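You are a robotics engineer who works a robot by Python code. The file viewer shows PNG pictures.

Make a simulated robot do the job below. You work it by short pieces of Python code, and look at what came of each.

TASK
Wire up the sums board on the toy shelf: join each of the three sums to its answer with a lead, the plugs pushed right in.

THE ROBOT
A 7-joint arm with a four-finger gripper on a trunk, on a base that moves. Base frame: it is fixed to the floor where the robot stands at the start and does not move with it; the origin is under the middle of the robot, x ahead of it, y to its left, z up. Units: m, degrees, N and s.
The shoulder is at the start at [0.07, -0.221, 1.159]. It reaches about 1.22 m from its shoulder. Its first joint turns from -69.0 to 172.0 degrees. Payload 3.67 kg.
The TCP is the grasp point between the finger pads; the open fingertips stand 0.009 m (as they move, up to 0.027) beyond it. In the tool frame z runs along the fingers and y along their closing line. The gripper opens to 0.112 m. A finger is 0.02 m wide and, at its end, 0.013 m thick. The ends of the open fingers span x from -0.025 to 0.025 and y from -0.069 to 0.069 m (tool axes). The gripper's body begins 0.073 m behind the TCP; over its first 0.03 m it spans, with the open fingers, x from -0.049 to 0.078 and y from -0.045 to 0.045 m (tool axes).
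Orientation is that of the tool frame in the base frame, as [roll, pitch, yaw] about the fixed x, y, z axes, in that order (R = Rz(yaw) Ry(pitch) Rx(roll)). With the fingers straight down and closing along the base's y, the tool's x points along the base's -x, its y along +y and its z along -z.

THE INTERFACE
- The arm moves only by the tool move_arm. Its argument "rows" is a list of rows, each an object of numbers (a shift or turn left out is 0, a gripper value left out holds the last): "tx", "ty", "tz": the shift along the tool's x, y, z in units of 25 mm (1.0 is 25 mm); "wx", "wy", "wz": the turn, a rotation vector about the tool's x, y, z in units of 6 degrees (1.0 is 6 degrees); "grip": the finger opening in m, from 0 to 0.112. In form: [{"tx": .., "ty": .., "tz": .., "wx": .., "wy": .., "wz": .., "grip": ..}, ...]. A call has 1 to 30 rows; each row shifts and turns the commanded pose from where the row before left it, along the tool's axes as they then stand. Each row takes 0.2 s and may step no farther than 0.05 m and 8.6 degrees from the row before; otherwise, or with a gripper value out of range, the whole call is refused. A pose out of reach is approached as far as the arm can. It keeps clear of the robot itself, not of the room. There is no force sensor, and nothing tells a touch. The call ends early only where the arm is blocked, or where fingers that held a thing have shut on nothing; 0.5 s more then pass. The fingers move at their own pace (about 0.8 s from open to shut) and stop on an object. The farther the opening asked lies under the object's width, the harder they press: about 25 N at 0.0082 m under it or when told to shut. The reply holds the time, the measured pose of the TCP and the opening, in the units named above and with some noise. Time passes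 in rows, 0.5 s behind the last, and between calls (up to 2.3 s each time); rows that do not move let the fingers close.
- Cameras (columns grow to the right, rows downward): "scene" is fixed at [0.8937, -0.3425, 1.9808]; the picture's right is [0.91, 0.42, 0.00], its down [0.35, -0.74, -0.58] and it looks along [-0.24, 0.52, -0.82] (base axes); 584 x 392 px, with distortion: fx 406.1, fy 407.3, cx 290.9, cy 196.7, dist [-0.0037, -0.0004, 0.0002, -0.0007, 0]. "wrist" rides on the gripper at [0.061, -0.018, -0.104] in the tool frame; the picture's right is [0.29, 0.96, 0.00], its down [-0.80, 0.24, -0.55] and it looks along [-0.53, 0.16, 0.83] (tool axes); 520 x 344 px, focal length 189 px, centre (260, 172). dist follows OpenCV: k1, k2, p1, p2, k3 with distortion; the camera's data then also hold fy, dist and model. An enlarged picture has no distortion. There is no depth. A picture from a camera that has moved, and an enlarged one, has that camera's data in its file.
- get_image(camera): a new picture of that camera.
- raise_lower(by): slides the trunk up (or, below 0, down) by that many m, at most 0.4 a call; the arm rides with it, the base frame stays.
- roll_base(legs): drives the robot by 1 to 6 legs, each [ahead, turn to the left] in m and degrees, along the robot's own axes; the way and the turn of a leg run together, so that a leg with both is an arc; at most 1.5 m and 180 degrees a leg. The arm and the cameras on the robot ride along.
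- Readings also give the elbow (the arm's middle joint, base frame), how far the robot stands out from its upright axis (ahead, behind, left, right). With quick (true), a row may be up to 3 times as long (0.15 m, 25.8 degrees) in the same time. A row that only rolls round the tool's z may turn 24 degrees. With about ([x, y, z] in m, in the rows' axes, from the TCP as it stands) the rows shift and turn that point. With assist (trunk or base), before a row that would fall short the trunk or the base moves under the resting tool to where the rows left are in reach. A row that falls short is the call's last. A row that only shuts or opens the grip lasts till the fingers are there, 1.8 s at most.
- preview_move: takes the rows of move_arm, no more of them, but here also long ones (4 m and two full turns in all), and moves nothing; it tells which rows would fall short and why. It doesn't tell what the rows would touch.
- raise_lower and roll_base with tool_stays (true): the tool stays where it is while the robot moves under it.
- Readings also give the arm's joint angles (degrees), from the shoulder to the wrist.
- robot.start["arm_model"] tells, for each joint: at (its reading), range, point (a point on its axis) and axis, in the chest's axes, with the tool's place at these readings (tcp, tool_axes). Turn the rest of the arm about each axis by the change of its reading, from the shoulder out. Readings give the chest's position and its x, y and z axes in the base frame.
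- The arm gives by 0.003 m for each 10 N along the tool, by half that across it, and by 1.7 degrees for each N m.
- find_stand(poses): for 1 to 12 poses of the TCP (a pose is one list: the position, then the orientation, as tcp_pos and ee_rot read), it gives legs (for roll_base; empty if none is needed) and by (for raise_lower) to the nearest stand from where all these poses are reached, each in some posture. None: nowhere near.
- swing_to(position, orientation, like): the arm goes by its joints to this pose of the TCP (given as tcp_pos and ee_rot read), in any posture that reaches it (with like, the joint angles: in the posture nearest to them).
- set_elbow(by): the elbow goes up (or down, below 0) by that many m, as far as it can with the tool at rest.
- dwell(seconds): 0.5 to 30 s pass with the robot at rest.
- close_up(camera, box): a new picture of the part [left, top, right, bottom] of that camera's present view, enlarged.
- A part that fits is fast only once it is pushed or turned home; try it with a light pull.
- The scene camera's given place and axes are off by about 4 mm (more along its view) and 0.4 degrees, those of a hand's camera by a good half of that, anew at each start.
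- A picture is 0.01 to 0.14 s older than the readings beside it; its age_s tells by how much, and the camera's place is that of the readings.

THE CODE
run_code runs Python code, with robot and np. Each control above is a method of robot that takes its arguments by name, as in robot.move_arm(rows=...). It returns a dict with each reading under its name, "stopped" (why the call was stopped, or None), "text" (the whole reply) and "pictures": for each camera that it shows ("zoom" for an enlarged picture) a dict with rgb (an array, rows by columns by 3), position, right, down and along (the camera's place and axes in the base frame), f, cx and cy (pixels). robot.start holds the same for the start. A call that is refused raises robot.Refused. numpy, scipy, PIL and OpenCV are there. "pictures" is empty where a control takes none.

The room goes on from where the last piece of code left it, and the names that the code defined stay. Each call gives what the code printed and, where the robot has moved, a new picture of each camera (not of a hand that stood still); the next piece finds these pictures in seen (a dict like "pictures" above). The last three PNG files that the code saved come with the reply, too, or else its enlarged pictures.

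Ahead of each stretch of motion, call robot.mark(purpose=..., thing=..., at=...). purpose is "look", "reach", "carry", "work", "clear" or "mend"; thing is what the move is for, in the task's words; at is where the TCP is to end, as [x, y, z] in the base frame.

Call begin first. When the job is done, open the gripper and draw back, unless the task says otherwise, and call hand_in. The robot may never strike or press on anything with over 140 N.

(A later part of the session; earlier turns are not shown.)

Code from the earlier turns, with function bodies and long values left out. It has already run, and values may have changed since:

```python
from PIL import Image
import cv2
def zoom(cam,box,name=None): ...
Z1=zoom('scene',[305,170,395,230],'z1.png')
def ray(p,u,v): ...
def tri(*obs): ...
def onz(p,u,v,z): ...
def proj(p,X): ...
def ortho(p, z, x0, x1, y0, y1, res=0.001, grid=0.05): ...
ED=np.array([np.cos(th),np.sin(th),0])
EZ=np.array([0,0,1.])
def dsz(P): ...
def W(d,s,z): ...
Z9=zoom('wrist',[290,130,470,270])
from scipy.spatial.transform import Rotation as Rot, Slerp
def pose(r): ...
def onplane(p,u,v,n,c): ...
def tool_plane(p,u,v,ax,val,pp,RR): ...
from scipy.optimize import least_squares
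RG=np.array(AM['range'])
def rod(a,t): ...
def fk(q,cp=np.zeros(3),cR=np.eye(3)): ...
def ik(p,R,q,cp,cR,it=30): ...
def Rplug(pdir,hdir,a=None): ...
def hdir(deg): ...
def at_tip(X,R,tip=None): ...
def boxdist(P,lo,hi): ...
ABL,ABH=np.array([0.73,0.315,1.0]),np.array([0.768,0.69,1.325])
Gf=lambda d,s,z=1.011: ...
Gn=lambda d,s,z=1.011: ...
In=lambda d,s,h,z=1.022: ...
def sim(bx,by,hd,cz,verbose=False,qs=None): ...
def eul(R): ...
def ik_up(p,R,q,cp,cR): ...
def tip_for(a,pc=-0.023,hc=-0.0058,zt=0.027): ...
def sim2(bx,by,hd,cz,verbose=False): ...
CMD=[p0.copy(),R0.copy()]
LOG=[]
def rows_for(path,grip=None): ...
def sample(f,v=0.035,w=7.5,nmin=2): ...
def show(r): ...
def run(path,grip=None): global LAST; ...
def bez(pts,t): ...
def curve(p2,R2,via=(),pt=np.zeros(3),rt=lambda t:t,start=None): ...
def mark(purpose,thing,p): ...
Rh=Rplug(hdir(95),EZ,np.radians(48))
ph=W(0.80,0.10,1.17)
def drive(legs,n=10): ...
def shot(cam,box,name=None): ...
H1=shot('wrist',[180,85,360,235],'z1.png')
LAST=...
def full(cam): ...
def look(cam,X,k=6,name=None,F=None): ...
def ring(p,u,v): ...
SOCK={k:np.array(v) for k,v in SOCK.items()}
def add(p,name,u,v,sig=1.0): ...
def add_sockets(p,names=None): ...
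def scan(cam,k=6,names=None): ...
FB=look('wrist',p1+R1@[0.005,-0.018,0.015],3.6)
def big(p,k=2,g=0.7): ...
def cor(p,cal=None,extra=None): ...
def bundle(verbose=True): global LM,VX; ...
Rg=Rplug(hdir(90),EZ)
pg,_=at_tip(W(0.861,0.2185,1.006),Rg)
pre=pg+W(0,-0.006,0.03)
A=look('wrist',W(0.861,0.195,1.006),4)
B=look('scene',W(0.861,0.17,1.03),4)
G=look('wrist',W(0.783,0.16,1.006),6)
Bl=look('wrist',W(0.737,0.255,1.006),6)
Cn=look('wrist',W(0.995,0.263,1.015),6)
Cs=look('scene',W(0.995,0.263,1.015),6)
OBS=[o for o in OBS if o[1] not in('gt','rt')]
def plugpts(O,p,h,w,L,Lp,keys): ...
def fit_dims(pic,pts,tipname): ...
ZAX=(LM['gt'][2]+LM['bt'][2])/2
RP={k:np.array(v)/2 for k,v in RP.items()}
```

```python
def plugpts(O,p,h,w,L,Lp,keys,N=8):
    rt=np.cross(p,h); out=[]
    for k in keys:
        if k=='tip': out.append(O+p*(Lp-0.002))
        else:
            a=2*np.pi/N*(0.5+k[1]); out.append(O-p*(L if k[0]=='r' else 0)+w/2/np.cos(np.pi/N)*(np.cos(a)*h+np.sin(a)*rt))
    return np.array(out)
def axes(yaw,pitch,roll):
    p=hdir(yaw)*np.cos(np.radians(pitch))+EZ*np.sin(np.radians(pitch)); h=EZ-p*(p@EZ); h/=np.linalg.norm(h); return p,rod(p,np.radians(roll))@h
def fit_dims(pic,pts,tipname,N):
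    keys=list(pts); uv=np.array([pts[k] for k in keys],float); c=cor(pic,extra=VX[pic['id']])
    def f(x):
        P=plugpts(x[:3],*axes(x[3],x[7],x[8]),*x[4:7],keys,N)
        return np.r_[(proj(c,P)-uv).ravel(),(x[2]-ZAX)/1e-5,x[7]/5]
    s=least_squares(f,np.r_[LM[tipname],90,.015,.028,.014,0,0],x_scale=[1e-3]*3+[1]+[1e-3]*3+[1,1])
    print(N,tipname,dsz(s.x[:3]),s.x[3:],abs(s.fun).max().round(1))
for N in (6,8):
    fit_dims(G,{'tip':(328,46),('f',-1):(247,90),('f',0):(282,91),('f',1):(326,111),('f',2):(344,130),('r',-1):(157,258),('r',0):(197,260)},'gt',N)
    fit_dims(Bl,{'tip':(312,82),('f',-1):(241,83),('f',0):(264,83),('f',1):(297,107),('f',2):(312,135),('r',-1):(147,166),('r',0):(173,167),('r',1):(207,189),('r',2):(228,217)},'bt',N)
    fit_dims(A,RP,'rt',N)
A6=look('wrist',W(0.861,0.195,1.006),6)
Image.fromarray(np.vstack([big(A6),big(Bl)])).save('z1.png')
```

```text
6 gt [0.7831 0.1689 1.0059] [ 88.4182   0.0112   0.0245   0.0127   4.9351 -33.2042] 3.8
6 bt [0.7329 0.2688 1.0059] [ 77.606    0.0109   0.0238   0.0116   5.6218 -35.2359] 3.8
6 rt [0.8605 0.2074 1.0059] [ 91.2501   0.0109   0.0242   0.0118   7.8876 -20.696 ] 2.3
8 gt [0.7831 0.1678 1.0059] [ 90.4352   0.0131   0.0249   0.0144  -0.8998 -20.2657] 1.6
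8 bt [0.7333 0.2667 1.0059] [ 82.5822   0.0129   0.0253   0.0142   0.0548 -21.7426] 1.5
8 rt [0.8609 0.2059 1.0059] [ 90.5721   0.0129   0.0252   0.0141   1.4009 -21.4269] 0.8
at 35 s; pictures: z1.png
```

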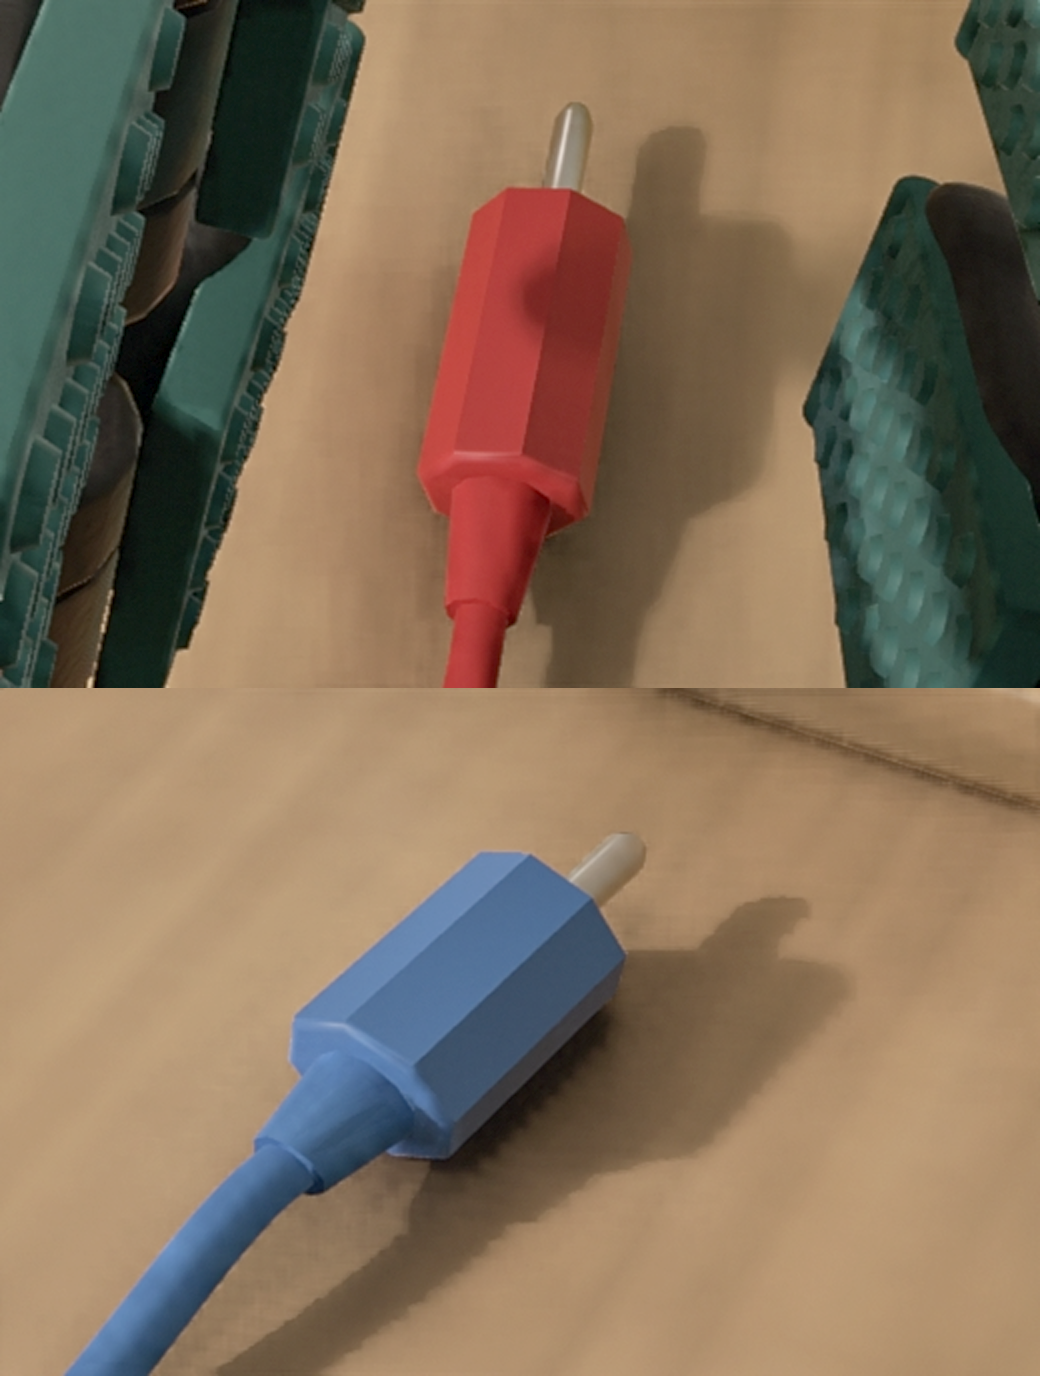

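```python
PW,PL,PP=0.0129,0.0252,0.0141
AL=np.radians(20)
def O_tool(a,clear=0.002,hc=-0.0054,zt=0.0275):
    p=np.array([np.sin(a),0,np.cos(a)]);h=np.array([np.cos(a),0,-np.sin(a)])
    return np.array([-0.0247,0,zt])+(0.0494*np.sin(a)+clear)*p-hc*h
def sync(): CMD[0],CMD[1]=pose(LAST)
def grasp_pose(O,yaw,a=None,**k):
    a=AL if a is None else a
    R=Rplug(hdir(yaw),EZ,a); return O-R@O_tool(a,**k),R
Ored=W(0.8609,0.2058,1.006)
pg,Rg=grasp_pose(Ored,90.5); sync()
mark('reach','red lead, first plug',pg)
r=run(sample(curve(pg,Rg,pt=O_tool(AL)),v=0.012,w=3))
A=look('wrist',Ored,5); Image.fromarray(big(A)).save('z1.png')
```

```text
stopped None | tcp dsz [0.8625 0.1684 1.0318] err mm [ 1.2 -1.1 -1.4] rot err [-0.    0.14 -0.17] gap 0.0361
 q [135.6, 50.0, -27.9, 110.6, 55.1, -66.0, 11.8] elbow [ 0.742 -0.056  1.577] chest [0.1219, 0.4018, 1.3681] t 36.6
at 37 s; pictures: scene, wrist, z1.png
```

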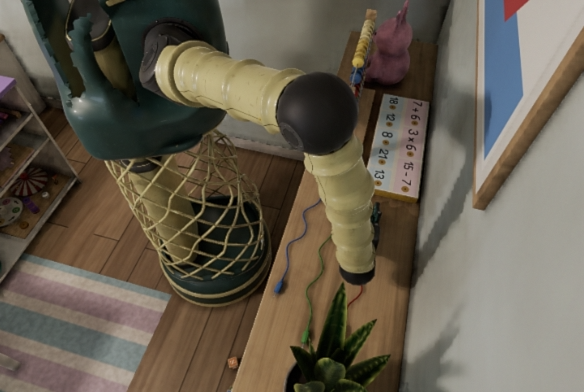

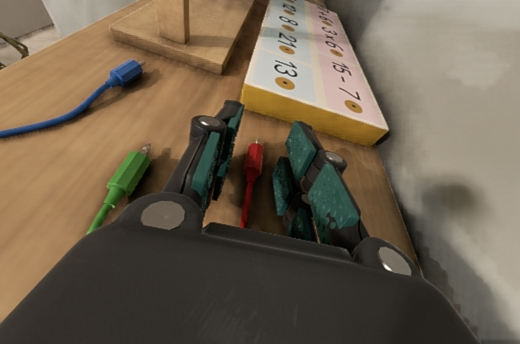

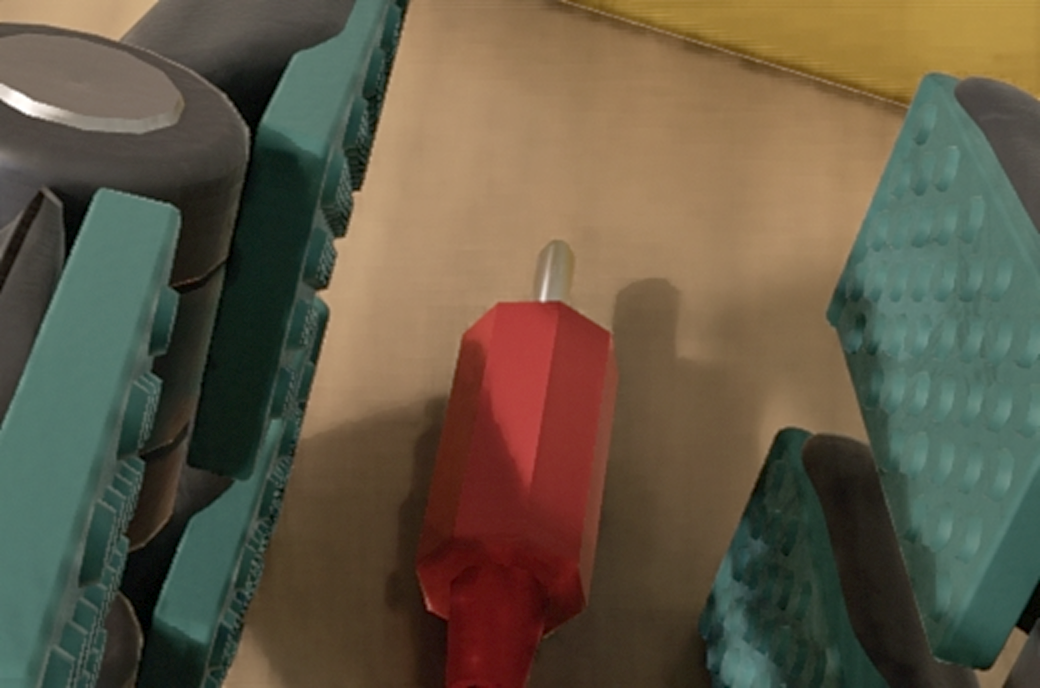

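```python
add(A,'rt',555/2,256/2,1.5)
scan('wrist',names=['13','15-7','21','3x6','8']); bundle(False); print(dsz(LM['rt']))
def fit_plug(views,O0,p0_,h0,prior=None,quiet=False):
    # views: [(pic,{key:(u,v)},scale)]; vertex k sits at 45*k degrees from h
    cs=[cor(p,extra=VX.get(p['id']) if p['cam']=='wrist' else None) for p,_,_ in views]
    def un(x):
        D=Rot.from_rotvec(x[3:6]).as_matrix(); return x[:3],D@p0_,D@h0
    def f(x):
        O,p,h=un(x); r=[]
        for c,(_,pts,k) in zip(cs,views):
            keys=list(pts); r+=list((proj(c,plugpts(O,p,rod(p,-np.pi/8)@h,PW,PL,PP,keys))-np.array([pts[q] for q in keys])/k).ravel())
        r+=list(x[3:6]/1.0)
        if prior: r+=list(prior(O,p,h))
        return np.array(r)
    s=least_squares(f,np.r_[O0,0,0,0],x_scale=[1e-3]*3+[.02]*3); O,p,h=un(s.x)
    sd=np.sqrt(np.diag(np.linalg.inv(s.jac.T@s.jac))); pp,RR=pose(LAST); pt=RR.T@p
    if not quiet: print('O',dsz(O),'p',dsz(p),'| tool O',RR.T@(O-pp),'tip',RR.T@(O+PP*p-pp),'a %.1f side %.1f roll %.1f'%(np.degrees(np.arctan2(pt[0],pt[2])),np.degrees(np.arcsin(pt[1])),np.degrees(s.x[3:6]@p0_)),'res',abs(s.fun).max().round(1),'sd',sd)
    return O,p,h
pts={'tip':(555,256),('f',-2):(463,334),('f',-1):(497,302),('f',0):(560,303),('f',1):(611,335),('r',-2):(418,566),('r',-1):(456,538),('r',0):(530,537),('r',1):(580,569),('r',2):(585,608)}
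O,p,h=fit_plug([(A,pts,2)],Ored,hdir(90.5),EZ)
O,p,h=fit_plug([(A,pts,2)],Ored,hdir(90.5),EZ,lambda O,p,h:[(O[2]-1.006)/.0003,p[2]/.005])
print(O_tool(AL))
```

```text
wrist 13 [271.3 177. ] [ 1.5 -3.7] [ 61.6 127.8] pred [262.7 176.3]
wrist 15-7 [271.5 178.5] [ 1.5 -3.2] [ 53.3 121.7] pred [261.9 175.8]
wrist 21 [270.9 174.5] [ 1.1 -2.7] [ 38.2 101.4] pred [262.7 174.4]
rms 0.49 max 1.5 wrist [-0.001  -0.0004  0.0002  0.0019 -0.0008 -0.0034] +- [0.0004 0.0003 0.0007 0.0013 0.0013 0.0012] 
scene [-0.0022 -0.0005  0.      0.0033 -0.0022  0.0017] geo [0.0246 0.0053 0.     0.0083 0.0282 1.0286]
[0.861  0.217  1.0066]
O [0.8612 0.206  1.0051] p [-0.0146  0.9997  0.018 ] | tool O [-0.0122 -0.001   0.0445] tip [-0.0072 -0.0011  0.0577] a 21.0 side -0.5 roll 1.1 res 1.9 sd [0.0001 0.0008 0.0008 0.0095 0.0124 0.004 ]
O [0.8611 0.205  1.006 ] p [-0.0125  0.9999  0.0041] | tool O [-0.0117 -0.0011  0.0433] tip [-0.0068 -0.0012  0.0565] a 20.2 side -0.4 roll 1.1 res 1.7 sd [0.0001 0.0003 0.0003 0.0045 0.0121 0.0037]
[-0.0132  0.      0.0434]
at 37 s; pictures: 088_zoom.png, 089_zoom.png, 090_zoom.png
```

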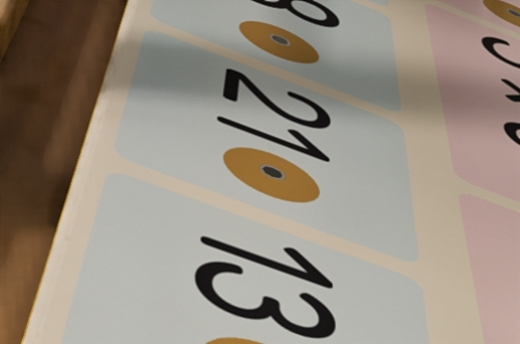

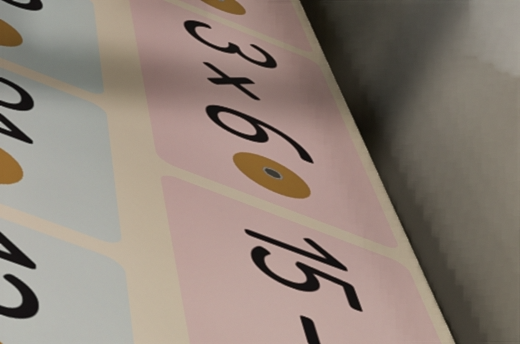

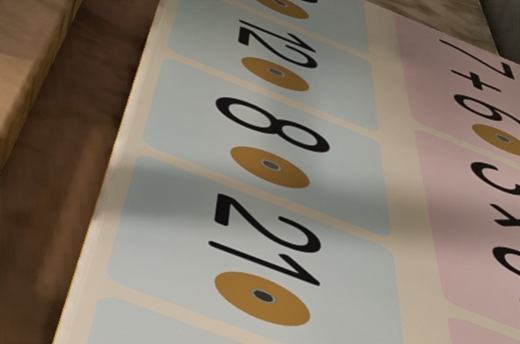

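```python
sync()
pc=CMD[0]+CMD[1]@[0.0008,-0.001,0]
r=run([(pc,CMD[1]),(pc,CMD[1])],lambda i,n:[0.028,0.0][i])
A=look('wrist',Ored,5); Image.fromarray(big(A)).save('z1.png')
```

```text
stopped None | tcp dsz [0.8606 0.1694 1.0327] err mm [-0.9  0.8  0.1] rot err [-0.1  -0.07  0.11] gap 0.014
 q [135.8, 50.1, -27.9, 110.9, 55.2, -65.9, 11.6] elbow [ 0.746 -0.057  1.575] chest [0.1217, 0.402, 1.3681] t 37.3
at 37 s; pictures: scene, wrist, z1.png
```

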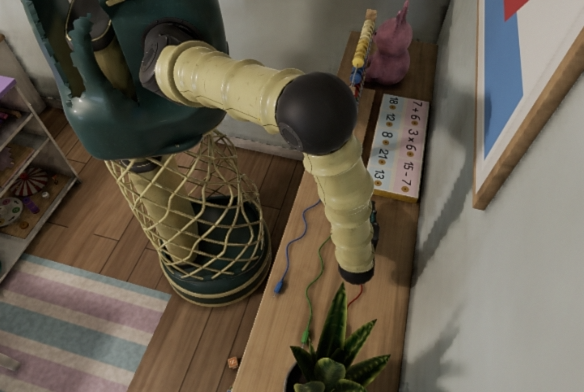

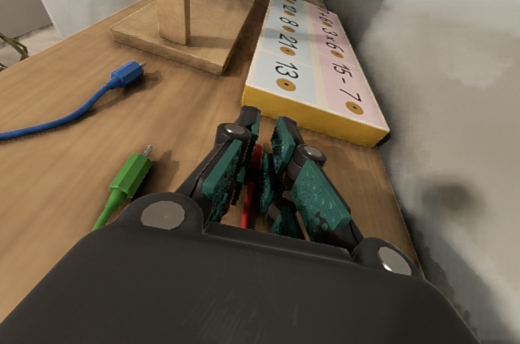

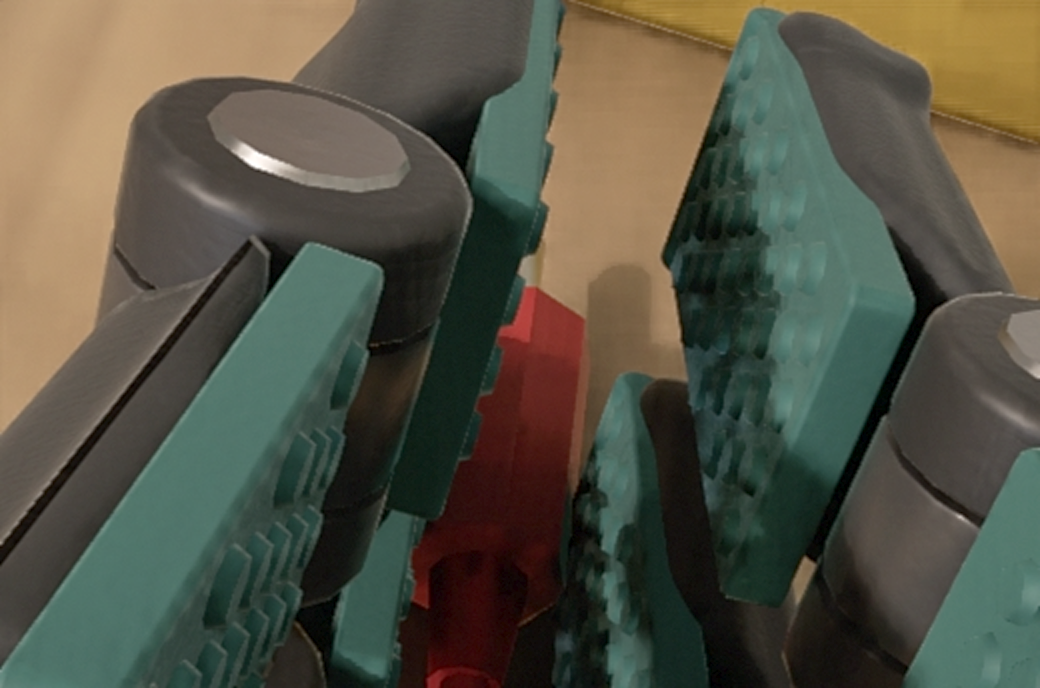

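```python
pts={('f',0):(537,288),('f',1):(584,321),('r',0):(503,525),('r',1):(553,556),('r',2):(555,603),('r',-3):(413,603)}
pp,RR=pose(LAST)
O,p,h=fit_plug([(A,pts,2)],Ored,hdir(90.5),EZ,lambda O,p,h:[(O[2]-1.006)/.0003,p[2]/.01])
pts['tip']=(526,248)
O,p,h=fit_plug([(A,pts,2)],Ored,hdir(90.5),EZ,lambda O,p,h:[(O[2]-1.006)/.0003,p[2]/.01])
HOLD=[RR.T@(O-pp),RR.T@p,RR.T@h]
def chest(r=None):
    r=r or LAST; return np.array(r['chest position']),np.array(r['chest axes']).T
def simpath(path,q=None,every=3,verbose=True):
    q=np.array(LAST['joint angles'] if q is None else q); cp,cR=chest()
    for i,(p,R) in enumerate(path):
        q,e,pts=ik(p,R,q,cp,cR)
        hand=np.array([[.061,-.018,-.104],[0,.02,-.09],[0,-.02,-.09],[0,0,-.16],[0,0,-.2215]])@R.T+p; rad=np.array([.025,.035,.035,.04,.048])
        fa=np.linspace(pts[4],pts[5],15)
        if verbose and (i%every==0 or i==len(path)-1): print(i,q.round(0),'e %.4f'%e,'tcp',dsz(p).round(3),'elb',dsz(pts[3]).round(2),'arm-abacus %.3f hand-abacus %.3f wall %.3f'%(boxdist(fa,ABL,ABH).min()-0.055,(boxdist(hand,ABL,ABH)-rad).min(),min((1.015-hand@ED-rad).min(),(1.0-fa@ED-0.055)[:-4].min())))
    return q
ra,rb=LOG[1],LOG[2]
f=curve(*pose(ra),start=(ph,Rh)); print(simpath([f(t) for t in np.linspace(0,1,10)],q=[151.6,23.1,-49.6,124.3,49.2,-60.5,14.9],verbose=False).round(1),ra['joint angles'])
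def ins_pose(X,hdeg,up):
    # pin tip `up` above X, plug upright
    Ot,pt,ht=HOLD; hx=np.array([1.,0,0]); hx=hx-pt*(pt@hx); hx/=np.linalg.norm(hx)
    R=np.stack([-EZ,hdir(hdeg),np.cross(-EZ,hdir(hdeg))],1)@np.stack([pt,hx,np.cross(pt,hx)],1).T
    return X+EZ*up-R@(Ot+PP*pt),R
ABL,ABH=np.array([0.73,0.32,1.0]),np.array([0.768,0.70,1.325])
pi_,Ri=ins_pose(SOCK['3x6'],115,0.025); tipt=HOLD[0]+PP*HOLD[1]
sync()
path=sample(curve(pi_,Ri,via=[W(0.861,0.215,1.10),W(0.95,0.40,1.12)],pt=tipt,rt=lambda t:(t-0.05)/0.9),v=0.025,w=6)
simpath(path); print(robot.preview_move(rows=rows_for(path))['text'])
```

```text
O [0.8598 0.2053 1.006 ] p [-0.0093  1.      0.0037] | tool O [-0.0128 -0.0005  0.0429] tip [-0.0079 -0.0005  0.0561] a 20.3 side -0.1 roll -1.3 res 4.8 sd [0.0002 0.0003 0.0003 0.0077 0.0151 0.0064]
O [0.8596 0.2052 1.0059] p [-0.0164  0.9999  0.0018] | tool O [-0.0128 -0.0007  0.0429] tip [-0.0079 -0.0008  0.0561] a 20.2 side -0.5 roll -0.7 res 4.7 sd [0.0001 0.0003 0.0003 0.0064 0.0132 0.0044]
[140.6  44.9 -32.5 113.9  56.2 -64.1  12.9] [140.3, 44.8, -32.5, 113.7, 56.2, -64.3, 12.8]
0 [137.  49. -29. 111.  55. -66.  12.] e 0.0001 tcp [0.861 0.17  1.042] elb [ 0.74 -0.05  1.58] arm-abacus 0.316 hand-abacus 0.211 wall 0.098
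3 [143.  37. -32. 117.  57. -58.  14.] e 0.0000 tcp [0.871 0.194 1.091] elb [0.73 0.03 1.67] arm-abacus 0.262 hand-abacus 0.172 wall 0.087
6 [145.  21. -29. 120.  58. -48.  18.] e 0.0000 tcp [0.889 0.244 1.127] elb [0.71 0.15 1.74] arm-abacus 0.183 hand-abacus 0.112 wall 0.069
9 [143.   5. -26. 120.  58. -41.  27.] e 0.0000 tcp [0.909 0.306 1.146] elb [0.67 0.29 1.76] arm-abacus 0.112 hand-abacus 0.084 wall 0.051
12 [139. -13. -24. 116.  55. -38.  38.] e 0.0000 tcp [0.928 0.37  1.147] elb [0.62 0.45 1.73] arm-abacus 0.092 hand-abacus 0.094 wall 0.037
15 [136. -23. -21. 111.  37. -33.  61.] e 0.0002 tcp [0.941 0.424 1.129] elb [0.59 0.53 1.69] arm-abacus 0.072 hand-abacus 0.097 wall 0.031
18 [134. -23. -15. 108.  13. -30.  84.] e 0.0001 tcp [0.945 0.449 1.104] elb [0.6  0.54 1.68] arm-abacus 0.051 hand-abacus 0.095 wall 0.031
would fall short: row 17 (row 17: the arm would meet the robot's body; short by 0.006 m and 2.0 degrees; another posture of the arm reaches the last pose; with assist the robot looks for a place from which the rows are in reach)
at 37 s; pictures: scene, wrist
```

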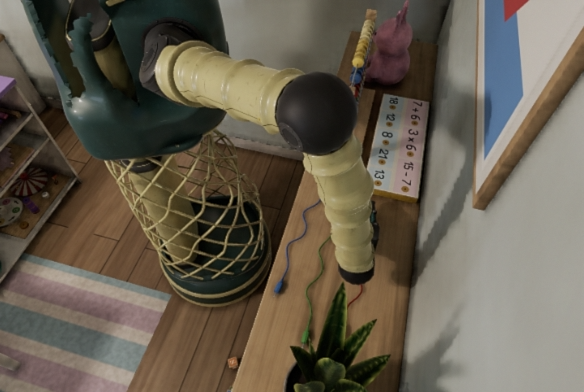

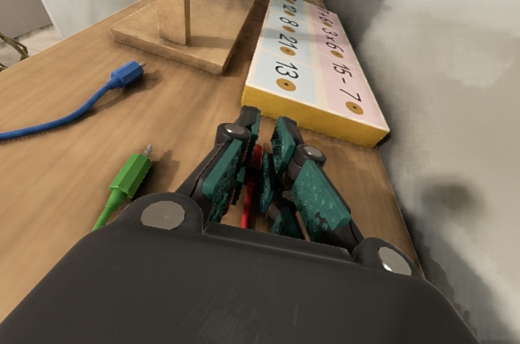

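```python
def swivel(pts):
    S,E,Wp=pts[1],pts[3],pts[5]; a=(Wp-S)/np.linalg.norm(Wp-S); u=EZ-a*(a@EZ); u/=np.linalg.norm(u); rgt=np.cross(a,u)
    return np.degrees(np.arctan2((E-S)@rgt,(E-S)@u))
def ik_sw(p,R,sw,q):
    cp,cR=chest()
    def f(q):
        pp,RR,pts,axs=fk(q,cp,cR); return np.r_[100*(p-pp),30*Rot.from_matrix(R@RR.T).as_rotvec(),0.05*(swivel(pts)-sw)]
    s=least_squares(f,np.clip(q,RG[:,0]+.1,RG[:,1]-.1),bounds=(RG[:,0],RG[:,1])); return s.x,np.linalg.norm(s.fun)
qn=np.array(LAST['joint angles']); print('swivel now',swivel(fk(qn,*chest())[2]))
pgn,Rgn=grasp_pose(W(0.9,0.08,1.006),265)
def roll_curve(p2,R2,via=(),pt=np.zeros(3),sign=1,rt=lambda t:t,st=None,start=None):
    # swing the tool's z straight over, and roll about it in the given sense
    p,R=CMD if start is None else start; st=st or rt
    z1,z2=R[:,2],R2[:,2]; ax=np.cross(z1,z2); ang=np.arctan2(np.linalg.norm(ax),z1@z2); ax/=np.linalg.norm(ax)
    D=(rod(ax,ang)@R).T@R2; ro=np.arctan2(D[1,0],D[0,0])
    if ro*sign<0: ro+=sign*2*np.pi
    pts=[p+R@pt,*via,p2+R2@pt]
    def f(t):
        Rt=rod(ax,ang*np.clip(st(t),0,1))@R@rod(EZ,ro*np.clip(rt(t),0,1)); return bez(pts,t)-Rt@pt,Rt
    return f
p18,R18=ins_pose(SOCK['18'],65,0.025)
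path2=sample(roll_curve(pgn+0.03*EZ,Rgn,via=[W(.92,.25,1.18)],pt=tipt,sign=-1,start=(pi_,Ri)))
path3=sample(roll_curve(p18,R18,via=[W(.9,.1,1.2),W(.88,.55,1.2)],pt=tipt,sign=1,rt=lambda t:t/0.6,start=(pgn,Rgn)))
for sw in (50,65):
    q,e=ik_sw(*CMD,sw,qn); print('== swivel',sw,q.round(0),e)
    for pa in (path,path2,path3):
        q=simpath(pa,q,every=9); print('sw',swivel(fk(q,*chest())[2]).round())
def simswing(q1,q2,n=8,pt=None):
    cp,cR=chest(); pt=tipt if pt is None else pt
    for t in np.linspace(0,1,n+1):
        q=q1+(q2-q1)*t; p,R,pts,_=fk(q,cp,cR); simpath([(p,R)],q); print('      tip',dsz(p+R@pt).round(3))
qa,_=ik_sw(*path[2],30,qn); qb,e=ik_sw(pi_,Ri,10,[135,0,0,110,-30,-30,110]); print(qb,e); simswing(qa,qb)
```

```text
swivel now 10.116163794105637
== swivel 50 [170.  76. -36. 111.  18. -47.  42.] 0.13674595878850815
0 [170.  75. -36. 111.  19. -47.  42.] e 0.0001 tcp [0.861 0.17  1.042] elb [ 0.61 -0.23  1.48] arm-abacus 0.316 hand-abacus 0.211 wall 0.098
9 [151.  28. -12. 120.  12. -25.  65.] e 0.0000 tcp [0.909 0.306 1.146] elb [0.68 0.09 1.75] arm-abacus 0.120 hand-abacus 0.084 wall 0.051
18 [134. -22. -14. 108.  10. -30.  87.] e 0.0001 tcp [0.945 0.449 1.104] elb [0.6  0.53 1.68] arm-abacus 0.052 hand-abacus 0.095 wall 0.031
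sw -25.0
0 [134. -22. -14. 108.   9. -30.  85.] e 0.0001 tcp [0.944 0.444 1.108] elb [0.6  0.53 1.68] arm-abacus 0.053 hand-abacus 0.092 wall 0.032
9 [137. -17. -15. 113. -23. -42.  45.] e 0.0000 tcp [0.918 0.315 1.154] elb [0.62 0.5  1.71] arm-abacus 0.058 hand-abacus 0.056 wall 0.063
18 [127.  -8. -17. 113. -49. -53.   2.] e 0.0000 tcp [0.905 0.178 1.113] elb [0.71 0.45 1.65] arm-abacus 0.044 hand-abacus 0.097 wall 0.054
23 [119.  -2. -18. 110. -58. -59. -18.] e 0.0001 tcp [0.903 0.116 1.063] elb [0.77 0.42 1.59] arm-abacus 0.046 hand-abacus 0.105 wall 0.046
sw -18.0
0 [116.  -2. -18. 109. -57. -58. -14.] e 0.0000 tcp [0.903 0.117 1.039] elb [0.78 0.42 1.57] arm-abacus 0.045 hand-abacus 0.105 wall 0.045
9 [131.  -9. -21. 115. -36. -48.  28.] e 0.0000 tcp [0.896 0.176 1.137] elb [0.69 0.45 1.68] arm-abacus 0.059 hand-abacus 0.095 wall 0.046
18 [138. -19. -22. 112.  -4. -50.  69.] e 0.0000 tcp [0.895 0.296 1.191] elb [0.6  0.5  1.72] arm-abacus 0.094 hand-abacus 0.061 wall 0.043
27 [141. -23. -18. 107.  18. -55. 123.] e 0.0000 tcp [0.897 0.434 1.205] elb [0.56 0.52 1.72] arm-abacus 0.119 hand-abacus 0.089 wall 0.039
35 [130. -23.  -1.  88.   8. -58. 150.] e 0.0001 tcp [0.887 0.646 1.104] elb [0.61 0.56 1.65] arm-abacus 0.053 hand-abacus 0.078 wall 0.049
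sw -15.0
== swivel 65 [170.  76. -36. 111.  17. -47.  43.] 0.8799394686413572
0 [170.  75. -36. 111.  19. -47.  42.] e 0.0001 tcp [0.861 0.17  1.042] elb [ 0.61 -0.23  1.48] arm-abacus 0.316 hand-abacus 0.211 wall 0.098
9 [151.  28. -12. 120.  12. -25.  65.] e 0.0000 tcp [0.909 0.306 1.146] elb [0.68 0.09 1.75] arm-abacus 0.120 hand-abacus 0.084 wall 0.051
18 [134. -22. -14. 108.  10. -30.  87.] e 0.0001 tcp [0.945 0.449 1.104] elb [0.6  0.53 1.68] arm-abacus 0.052 hand-abacus 0.095 wall 0.031
sw -25.0
0 [134. -22. -14. 108.   9. -30.  85.] e 0.0001 tcp [0.944 0.444 1.108] elb [0.6  0.53 1.68] arm-abacus 0.053 hand-abacus 0.092 wall 0.032
9 [137. -17. -15. 113. -23. -42.  45.] e 0.0000 tcp [0.918 0.315 1.154] elb [0.62 0.5  1.71] arm-abacus 0.058 hand-abacus 0.056 wall 0.063
18 [127.  -8. -17. 113. -49. -53.   2.] e 0.0000 tcp [0.905 0.178 1.113] elb [0.71 0.45 1.65] arm-abacus 0.044 hand-abacus 0.097 wall 0.054
23 [119.  -2. -18. 110. -58. -59. -18.] e 0.0001 tcp [0.903 0.116 1.063] elb [0.77 0.42 1.59] arm-abacus 0.046 hand-abacus 0.105 wall 0.046
sw -18.0
0 [116.  -2. -18. 109. -57. -58. -14.] e 0.0000 tcp [0.903 0.117 1.039] elb [0.78 0.42 1.57] arm-abacus 0.045 hand-abacus 0.105 wall 0.045
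9 [131.  -9. -21. 115. -36. -48.  28.] e 0.0000 tcp [0.896 0.176 1.137] elb [0.69 0.45 1.68] arm-abacus 0.059 hand-abacus 0.095 wall 0.046
18 [138. -19. -22. 112.  -4. -50.  69.] e 0.0000 tcp [0.895 0.296 1.191] elb [0.6  0.5  1.72] arm-abacus 0.094 hand-abacus 0.061 wall 0.043
27 [141. -23. -18. 107.  18. -55. 123.] e 0.0000 tcp [0.897 0.434 1.205] elb [0.56 0.52 1.72] arm-abacus 0.119 hand-abacus 0.089 wall 0.039
35 [130. -23.  -1.  88.   8. -58. 150.] e 0.0001 tcp [0.887 0.646 1.104] elb [0.61 0.56 1.65] arm-abacus 0.053 hand-abacus 0.078 wall 0.049
sw -15.0
[135.3253   5.3953   8.6995 107.7763 -50.4329 -40.6784 135.4947] 5.192238921301769e-11
0 [156.  58. -29. 115.  34. -47.  30.] e 0.0000 tcp [0.866 0.183 1.075] elb [ 0.66 -0.14  1.6 ] arm-abacus 0.292 hand-abacus 0.190 wall 0.091
      tip [0.865 0.228 1.041]
0 [153.  51. -24. 114.  24. -46.  44.] e 0.0000 tcp [0.872 0.194 1.09 ] elb [ 0.68 -0.09  1.63] arm-abacus 0.271 hand-abacus 0.172 wall 0.062
      tip [0.863 0.232 1.049]
0 [151.  45. -20. 113.  13. -45.  57.] e 0.0000 tcp [0.88  0.208 1.1  ] elb [ 0.69 -0.04  1.67] arm-abacus 0.242 hand-abacus 0.151 wall 0.034
      tip [0.867 0.236 1.053]
0 [148.  38. -15. 112.   2. -44.  70.] e 0.0000 tcp [0.892 0.226 1.108] elb [0.7  0.01 1.69] arm-abacus 0.205 hand-abacus 0.131 wall 0.013
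      tip [0.876 0.243 1.056]
0 [146.  32. -10. 111.  -8. -44.  83.] e 0.0000 tcp [0.906 0.25  1.114] elb [0.71 0.08 1.71] arm-abacus 0.169 hand-abacus 0.118 wall -0.000
      tip [0.891 0.256 1.059]
0 [143.  25.  -6. 110. -19. -43.  96.] e 0.0000 tcp [0.921 0.283 1.117] elb [0.72 0.14 1.72] arm-abacus 0.140 hand-abacus 0.118 wall -0.003
      tip [0.91  0.278 1.062]
0 [140.  18.  -1. 110. -29. -42. 109.] e 0.0000 tcp [0.936 0.327 1.118] elb [0.72 0.2  1.73] arm-abacus 0.124 hand-abacus 0.119 wall 0.004
      tip [0.931 0.312 1.063]
0 [138.  12.   4. 109. -40. -41. 122.] e 0.0000 tcp [0.945 0.383 1.114] elb [0.72 0.27 1.72] arm-abacus 0.105 hand-abacus 0.112 wall 0.017
      tip [0.948 0.361 1.061]
0 [135.   5.   9. 108. -50. -41. 135.] e 0.0000 tcp [0.945 0.449 1.104] elb [0.72 0.33 1.71] arm-abacus 0.073 hand-abacus 0.095 wall 0.031
      tip [0.956 0.425 1.054]
at 37 s; pictures: none, as the robot has not moved
```

```python
def job_paths():
    out=[]; cur=(CMD[0].copy(),CMD[1].copy())
    for name,gf,s1,h1,gn,s2,h2 in [('red',None,'3x6',115,(0.9,0.08,265),'18',65),('green',(0.783,0.168,90),'15-7',115,(0.82,-0.05,255),'8',65),('blue',(0.733,0.267,83),'13',70,(0.72,-0.05,250),'7+6',110)]:
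        if gf:
            g=grasp_pose(W(gf[0],gf[1],1.006),gf[2]); t0=cur[0]+cur[1]@tipt
            out.append((name+' Gf',sample(curve(*g,via=[t0+0.12*EZ,W(0.85,0.1,1.2)],pt=tipt,start=cur)))); cur=g
        g=ins_pose(SOCK[s1],h1,-0.014); t0=cur[0]+cur[1]@tipt
        out.append((s1,sample(curve(*g,via=[t0+0.1*EZ,SOCK[s1]+0.12*EZ],pt=tipt,start=cur,rt=lambda t:t/0.8)))); cur=g
        g=grasp_pose(W(gn[0],gn[1],1.006),gn[2]); t0=cur[0]+cur[1]@tipt
        out.append((name+' Gn',sample(roll_curve(*g,via=[t0+0.15*EZ,W(gn[0],gn[1],1.15)],pt=tipt,sign=-1,start=cur,rt=lambda t:(t-.2)/0.65)))); cur=g
        g=ins_pose(SOCK[s2],h2,-0.014); t0=cur[0]+cur[1]@tipt
        out.append((s2,sample(roll_curve(*g,via=[t0+0.2*EZ,SOCK[s2]+0.17*EZ],pt=tipt,sign=1,start=cur,rt=lambda t:(t-.05)/0.6)))); cur=g
    return out
JP=job_paths()
def simjob(dh,ahead=0,dz=0):
    cp,cR=chest(); cR=rod(EZ,np.radians(dh))@cR; cp=cp+ahead*cR[:,0]+dz*EZ; q=np.array(LAST['joint angles'])
    c0,r0=chest()
    for t in np.linspace(0,1,8): q,_,_=ik(*CMD,q,c0+(cp-c0)*t,rod(EZ,np.radians(dh*t))@r0)
    print('== turn',dh,'ahead',ahead,'dz',dz)
    for n,pa in JP:
        Q=[];cl=9;we=0
        for p,R in pa:
            q,e,pts=ik(p,R,q,cp,cR);Q.append(q);we=max(we,e);cl=min(cl,boxdist(np.linspace(pts[4],pts[5],15),ABL,ABH).min()-0.055)
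        Q=np.array(Q); print('%-9s'%n,q.round(0),'sw %.0f minJ2 %.0f maxJ4 %.0f cl %.3f e %.4f'%(swivel(pts),Q[:,1].min(),Q[:,3].max(),cl,we))
simjob(0);simjob(20);simjob(25,0.05)
```

```text
== turn 0 ahead 0 dz 0
3x6       [130. -23. -15. 107.  14. -27.  85.] sw -27 minJ2 -23 maxJ4 122 cl 0.033 e 0.0001
red Gn    [115.  -3. -19. 109. -56. -58. -17.] sw -20 minJ2 -23 maxJ4 114 cl 0.038 e 0.0001
18        [126. -23.  -1.  88.   7. -56. 151.] sw -15 minJ2 -23 maxJ4 114 cl 0.034 e 0.0002
green Gf  [169.  67. -48. 117.  31. -52.  24.] sw 31 minJ2 -22 maxJ4 129 cl 0.041 e 0.0002
15-7      [129. -17. -24. 115.  27. -19.  61.] sw -29 minJ2 -18 maxJ4 127 cl 0.044 e 0.0001
green Gn  [110.  -3. -34. 115. -48. -43. -21.] sw -37 minJ2 -18 maxJ4 122 cl 0.029 e 0.0002
8         [130. -23. -14. 104.  19. -45. 130.] sw -25 minJ2 -23 maxJ4 123 cl 0.028 e 0.0002
blue Gf   [169.  70. -46. 131.  48. -35.   8.] sw 37 minJ2 -21 maxJ4 133 cl 0.044 e 0.0002
13        [127. -22. -28. 115.  33. -37. 100.] sw -35 minJ2 -23 maxJ4 140 cl 0.036 e 0.0001
blue Gn   [113.   2. -28. 125. -57. -44.  -7.] sw -29 minJ2 -22 maxJ4 129 cl 0.001 e 0.0002
7+6       [128. -23.  -5.  93.  -2. -40. 111.] sw -18 minJ2 -23 maxJ4 134 cl -0.010 e 0.0001
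== turn 20 ahead 0 dz 0
3x6       [118. -22. -46. 118.  62. -33.  42.] sw -50 minJ2 -23 maxJ4 128 cl 0.011 e 0.0001
red Gn    [ 98.  -5. -50. 116. -19. -30. -45.] sw -58 minJ2 -23 maxJ4 123 cl -0.002 e 0.0002
18        [122. -23. -30. 101.  36. -54. 127.] sw -38 minJ2 -23 maxJ4 123 cl -0.001 e 0.0001
green Gf  [170.  61. -81. 117.  50. -73.  -0.] sw -3 minJ2 -22 maxJ4 134 cl 0.025 e 0.0002
15-7      [126.  -3. -43. 124.  59. -17.  27.] sw -36 minJ2 -7 maxJ4 131 cl 0.052 e 0.0001
green Gn  [ 95.   7. -53. 120. -20. -23. -45.] sw -62 minJ2 -8 maxJ4 129 cl 0.032 e 0.0002
8         [118. -22. -44. 115.  50. -50. 101.] sw -49 minJ2 -23 maxJ4 130 cl 0.013 e 0.0001
blue Gf   [170.  61. -78. 132.  63. -63. -13.] sw 1 minJ2 -21 maxJ4 136 cl 0.024 e 0.0002
13        [117. -12. -51. 124.  57. -40.  74.] sw -50 minJ2 -15 maxJ4 143 cl 0.033 e 0.0001
blue Gn   [ 98.  10. -48. 129. -34. -20. -26.] sw -58 minJ2 -13 maxJ4 135 cl -0.006 e 0.0000
7+6       [122. -22. -34. 106.  36. -37.  79.] sw -40 minJ2 -23 maxJ4 140 cl -0.024 e 0.0001
== turn 25 ahead 0.05 dz 0
3x6       [114. -19. -53. 126.  76. -35.  25.] sw -55 minJ2 -21 maxJ4 132 cl 0.013 e 0.0002
red Gn    [ 90.  -1. -56. 122.  -1. -20. -61.] sw -70 minJ2 -20 maxJ4 130 cl 0.007 e 0.0002
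18        [122. -22. -36. 111.  43. -51. 117.] sw -42 minJ2 -23 maxJ4 130 cl 0.019 e 0.0001
green Gf  [170.  63. -95. 116.  50. -82.  -8.] sw -16 minJ2 -21 maxJ4 138 cl 0.030 e 0.0002
15-7      [130.   7. -46. 130.  74. -10.   5.] sw -30 minJ2 0 maxJ4 135 cl 0.064 e 0.0000
green Gn  [ 88.  14. -56. 124.  -4. -13. -59.] sw -72 minJ2 -1 maxJ4 134 cl 0.054 e 0.0002
8         [112. -22. -54. 123.  62. -52.  86.] sw -58 minJ2 -23 maxJ4 134 cl 0.006 e 0.0001
blue Gf   [170.  62. -92. 131.  61. -73. -18.] sw -14 minJ2 -21 maxJ4 139 cl 0.018 e 0.0001
13        [113.  -7. -59. 130.  68. -41.  58.] sw -56 minJ2 -10 maxJ4 144 cl 0.038 e 0.0070
blue Gn   [ 88.  16. -52. 132. -16.  -8. -43.] sw -72 minJ2 -8 maxJ4 139 cl 0.010 e 0.0000
7+6       [121. -22. -40. 115.  49. -35.  65.] sw -45 minJ2 -23 maxJ4 144 cl -0.015 e 0.0045
at 37 s; pictures: none, as the robot has not moved
```

```python
HANDP=np.array([[.061,-.018,-.104],[0,.02,-.09],[0,-.02,-.09],[-.03,0,-.095],[0,0,-.16],[0,0,-.2215],[.015,.02,-.02],[.015,-.02,-.02],[-.015,.02,-.02],[-.015,-.02,-.02]]); HANDR=np.array([.025,.035,.035,.022,.04,.048,.02,.02,.02,.02])
def clear_q(q):
    p,R,pts,_=fk(q,*chest()); hand=HANDP@R.T+p; fa=np.linspace(pts[4],pts[5],15)
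    wall=min((1.015-hand@ED-HANDR).min(),(np.where(fa[:,2]>1.41,1.0,1.015)-fa@ED-0.055)[:-2].min())
    return np.array([boxdist(fa,ABL,ABH).min()-0.055,(boxdist(hand,ABL,ABH)-HANDR).min(),wall]),dsz(p+R@tipt)
def chkswing(q1,q2,verbose=False):
    C=[clear_q(q1+(q2-q1)*t) for t in np.linspace(0,1,21)]; c=np.array([a for a,b in C]); T=np.array([b for a,b in C])
    if verbose: print(np.c_[T,c][::2].round(3))
    return 'arm-ab %.3f hand-ab %.3f wall %.3f'%tuple(c.min(0))+' tip zmin %.3f'%T[:,2].min()
path=sample(curve(pi_,Ri,via=[W(0.855,0.215,1.10),W(0.92,0.40,1.12)],pt=tipt,rt=lambda t:(t-0.05)/0.9),v=0.025,w=6)
for k in (3,5,7,9):
    qa=simpath(path[:k+1],verbose=False)
    for sw in (0,10):
        qb,e=ik_sw(pi_,Ri,sw,[135,0,0,110,-30,-30,110]); print(k,dsz(path[k][0]+path[k][1]@tipt).round(3),sw,qb.round(0),chkswing(qa,qb))
```

```text
3 [0.864 0.236 1.053] 0 [136.  -2.   2. 108. -37. -35. 126.] arm-ab 0.069 hand-ab 0.079 wall 0.009 tip zmin 1.044
3 [0.864 0.236 1.053] 10 [135.   5.   9. 108. -50. -41. 135.] arm-ab 0.073 hand-ab 0.065 wall 0.011 tip zmin 1.039
5 [0.872 0.259 1.071] 0 [136.  -2.   2. 108. -37. -35. 126.] arm-ab 0.069 hand-ab 0.070 wall 0.021 tip zmin 1.052
5 [0.872 0.259 1.071] 10 [135.   5.   9. 108. -50. -41. 135.] arm-ab 0.073 hand-ab 0.055 wall 0.023 tip zmin 1.045
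7 [0.883 0.288 1.084] 0 [136.  -2.   2. 108. -37. -35. 126.] arm-ab 0.069 hand-ab 0.065 wall 0.029 tip zmin 1.053
7 [0.883 0.288 1.084] 10 [135.   5.   9. 108. -50. -41. 135.] arm-ab 0.073 hand-ab 0.050 wall 0.029 tip zmin 1.047
9 [0.896 0.32  1.091] 0 [136.  -2.   2. 108. -37. -35. 126.] arm-ab 0.069 hand-ab 0.068 wall 0.029 tip zmin 1.052
9 [0.896 0.32  1.091] 10 [135.   5.   9. 108. -50. -41. 135.] arm-ab 0.073 hand-ab 0.055 wall 0.029 tip zmin 1.047
at 37 s; pictures: none, as the robot has not moved
```

```python
mark('carry','red lead, plug to the 3 x 6 socket',pi_)
r=run(path[:8])
scan('wrist')
qb,e=ik_sw(pi_,Ri,3,[135,0,0,110,-30,-30,110]); print(chkswing(np.array(r['joint angles']),qb))
def swing(p,R,q):
    global LAST
    r=robot.swing_to(position=[float(v) for v in p],orientation=[float(v) for v in eul(R)],like=[float(v) for v in q]); LAST=r; LOG.append(r); CMD[0],CMD[1]=p.copy(),R.copy(); show(r); print(' wanted',np.round(q,1)); return r
if not r['stopped'] and r['finger_gap']>0.01:
    r=swing(pi_,Ri,qb)
    pp,RR=pose(LAST)
    A=look('wrist',pp+RR@tipt,4); Image.fromarray(big(A)).save('z1.png')
    B=look('scene',pp+RR@tipt,6); Image.fromarray(big(B)).save('z2.png')
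```

```text
stopped None | tcp dsz [0.8828 0.265  1.1368] err mm [-1.1  0.9  1.2] rot err [-0.01 -0.08  0.23] gap 0.014
 q [145.5, 15.8, -28.2, 122.0, 59.1, -44.4, 19.4] elbow [0.689 0.196 1.762] chest [0.1218, 0.4018, 1.3677] t 40.1
wrist 3x6 [263.3 181.5] [ 1.6 -0.7] [ 83.9 101.6] pred [261.2 176.2]
wrist 8 [266.6 143.6] [ 1.5 -1.2] [ 93.1 114.3] pred [263.4 138.6]
wrist 21 [266.  180.4] [ 1.  -0.6] [100.5 113.2] pred [263.2 176. ]
arm-ab 0.070 hand-ab 0.060 wall 0.029 tip zmin 1.052
stopped None | tcp dsz [0.9455 0.4496 1.1036] err mm [0.3 0.1 0.1] rot err [ 0.35  0.2  -0.16] gap 0.014
 q [136.0, 0.8, 4.8, 107.8, -42.1, -36.9, 129.4] elbow [0.693 0.372 1.718] chest [0.1217, 0.4027, 1.3679] t 44.6
 wanted [136.   -0.    4.3 107.8 -41.4 -36.5 128.9]
at 45 s; pictures: scene, wrist, z1.png, z2.png
```

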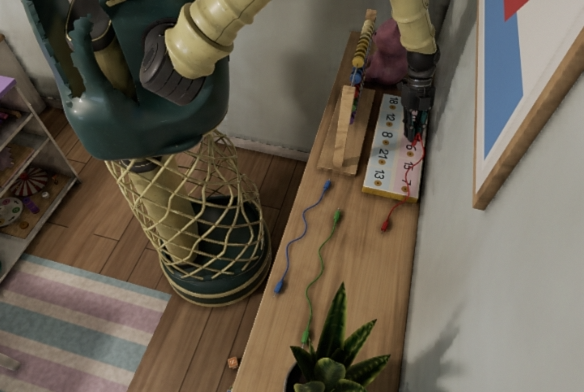

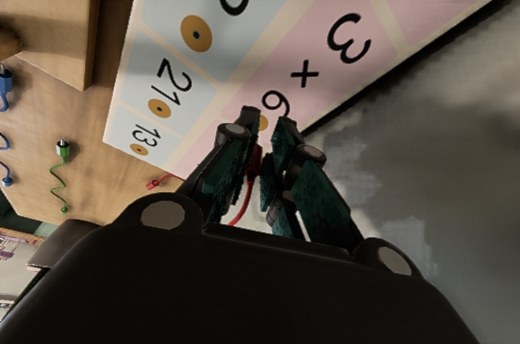

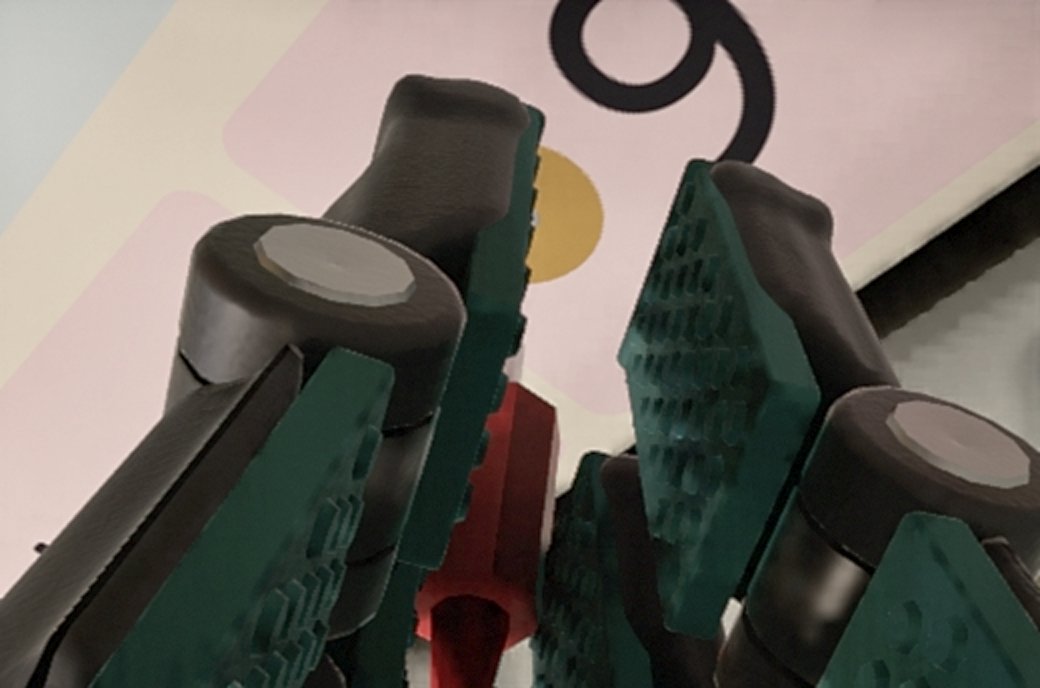

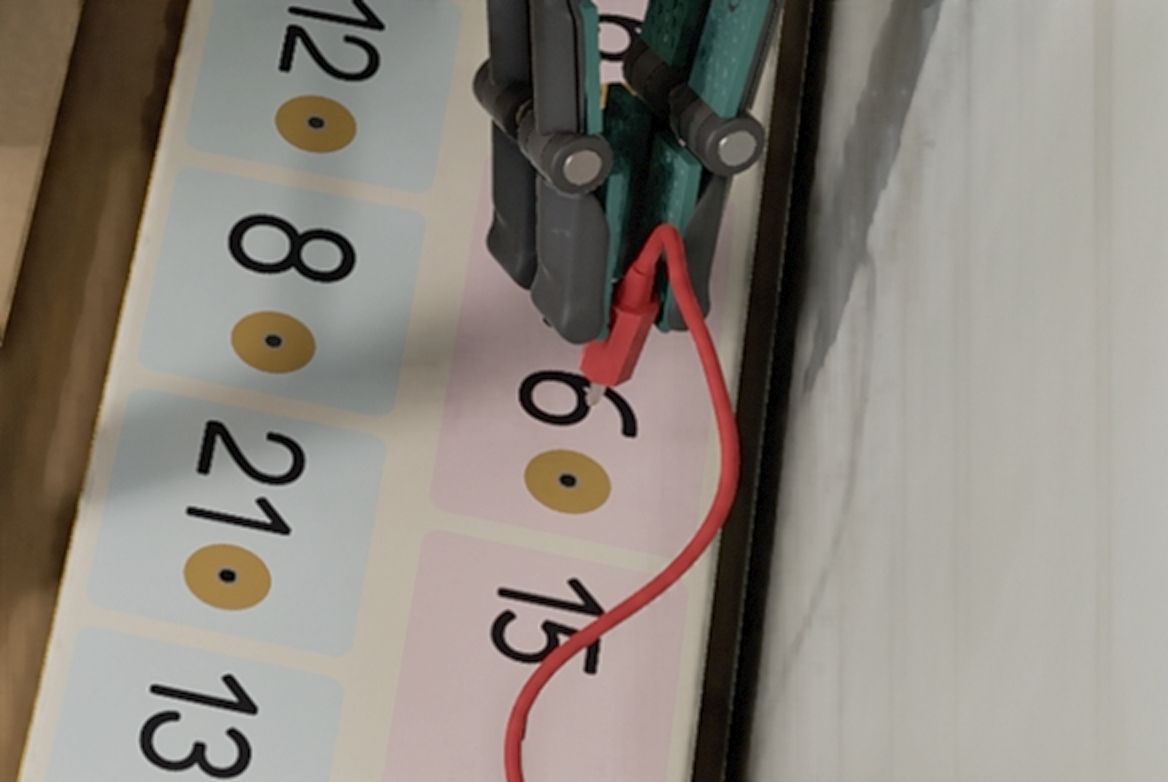

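```python
scan('wrist',names=['8','21','13','12']); bundle()
pp,RR=pose(LAST)
A=look('wrist',pp+RR@(HOLD[0]-0.004*HOLD[1]),6); B=look('scene',pp+RR@tipt,6)
def draw_plug(pic,O,p,h,k=2,crop=None,sock=None):
    c=cor(pic,extra=VX.get(pic['id']) if pic['cam']=='wrist' else None); im=big(pic,k).copy()
    keys=[(e,i) for e in 'fr' for i in range(8)]+['tip']
    for q in proj(c,plugpts(O,p,rod(p,-np.pi/8)@h,PW,PL,PP,keys)): cv2.circle(im,tuple(np.round((q+.5)*k-.5).astype(int)),2,(255,255,0),-1)
    X=O+p*(PP-.002); q=proj(c,X); cv2.circle(im,tuple(np.round((q+.5)*k-.5).astype(int)),int(k*0.002*c['f']/((X-c['position'])@c['along'])),(0,255,255),1)
    if sock is not None: cv2.drawMarker(im,tuple(np.round((proj(c,sock)+.5)*k-.5).astype(int)),(255,0,255),0,12)
    if crop:
        u,v=(proj(c,O)*k).astype(int); u=np.clip(u,crop[0],im.shape[1]-crop[0]); v=np.clip(v,crop[1],im.shape[0]-crop[1]); im=im[v-crop[1]:v+crop[1],u-crop[0]:u+crop[0]]; print('crop origin',u-crop[0],v-crop[1],'scale',k)
    return im
def held():
    pp,RR=pose(LAST); return pp+RR@HOLD[0],RR@HOLD[1],RR@HOLD[2]
Image.fromarray(draw_plug(A,*held(),sock=SOCK['3x6'])).save('z1.png')
Image.fromarray(draw_plug(B,*held(),k=5,crop=(300,350),sock=SOCK['3x6'])).save('z2.png')
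O,p,h=held(); print('tip',dsz(O+PP*p),'socket',dsz(SOCK['3x6']),dsz(p),VX[LAST['clock']])
```

```text
wrist 8 [244.1 181.6] [0.1 8.7] [167.9 235.2] pred [262.1 175.3]
wrist 21 [253.9 171.1] [-0.3  4.3] [ 90.4 155.7] pred [262.7 172.9]
wrist 13 [257.7 169.2] [-0.3  2.7] [ 53.5 118.6] pred [262.7 174.5]
rms 0.55 max 1.9 wrist [-0.0007 -0.0002 -0.0005  0.0038 -0.0028 -0.0036] +- [0.0004 0.0002 0.0006 0.0008 0.0009 0.001 ] 
scene [-0.0017  0.0046 -0.0013  0.0001 -0.0028  0.0038] geo [0.0247 0.0053 0.0001 0.0078 0.0277 1.0296]
12 [0.8747 0.5334 1.0295] +- [0.0004 0.0007 0.0004]
13 [0.8757 0.2823 1.0295] +- [0.0003 0.0004 0.0004]
15-7 [0.9555 0.2825 1.0296] +- [0.0003 0.0004 0.0004]
18 [0.8742 0.6173 1.0296] +- [0.0006 0.0009 0.0004]
21 [0.8754 0.366  1.0296] +- [0.0003 0.0003 0.0004]
3x6 [0.9549 0.4222 1.0296] +- [0.0004 0.0004 0.0004]
7+6 [0.9544 0.5616 1.0296] +- [0.0006 0.0008 0.0004]
8 [0.875  0.4497 1.0296] +- [0.0004 0.0004 0.0004]
bnt [ 0.6827 -0.1249  1.0069] +- [0.001  0.0021 0.0036]
bt [0.7351 0.2769 1.0066] +- [0.0011 0.0014 0.0014]
cb [0.9963 0.2637 0.999 ] +- [0.0008 0.0013 0.0013]
gnt [ 0.7832 -0.2259  1.0048] +- [0.0014 0.002  0.0038]
gt [0.7833 0.1789 1.0063] +- [0.0005 0.0006 0.001 ]
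rt [0.8607 0.2156 1.0077] +- [0.0003 0.0015 0.0015]
crop origin 1225 581 scale 5
tip [0.9564 0.4254 1.0535] socket [0.9549 0.4222 1.0296] [-0.0035  0.0061 -1.    ] [ 0.0005  0.0002  0.     -0.0001 -0.0007  0.0005]
at 45 s; pictures: z1.png, z2.png
```

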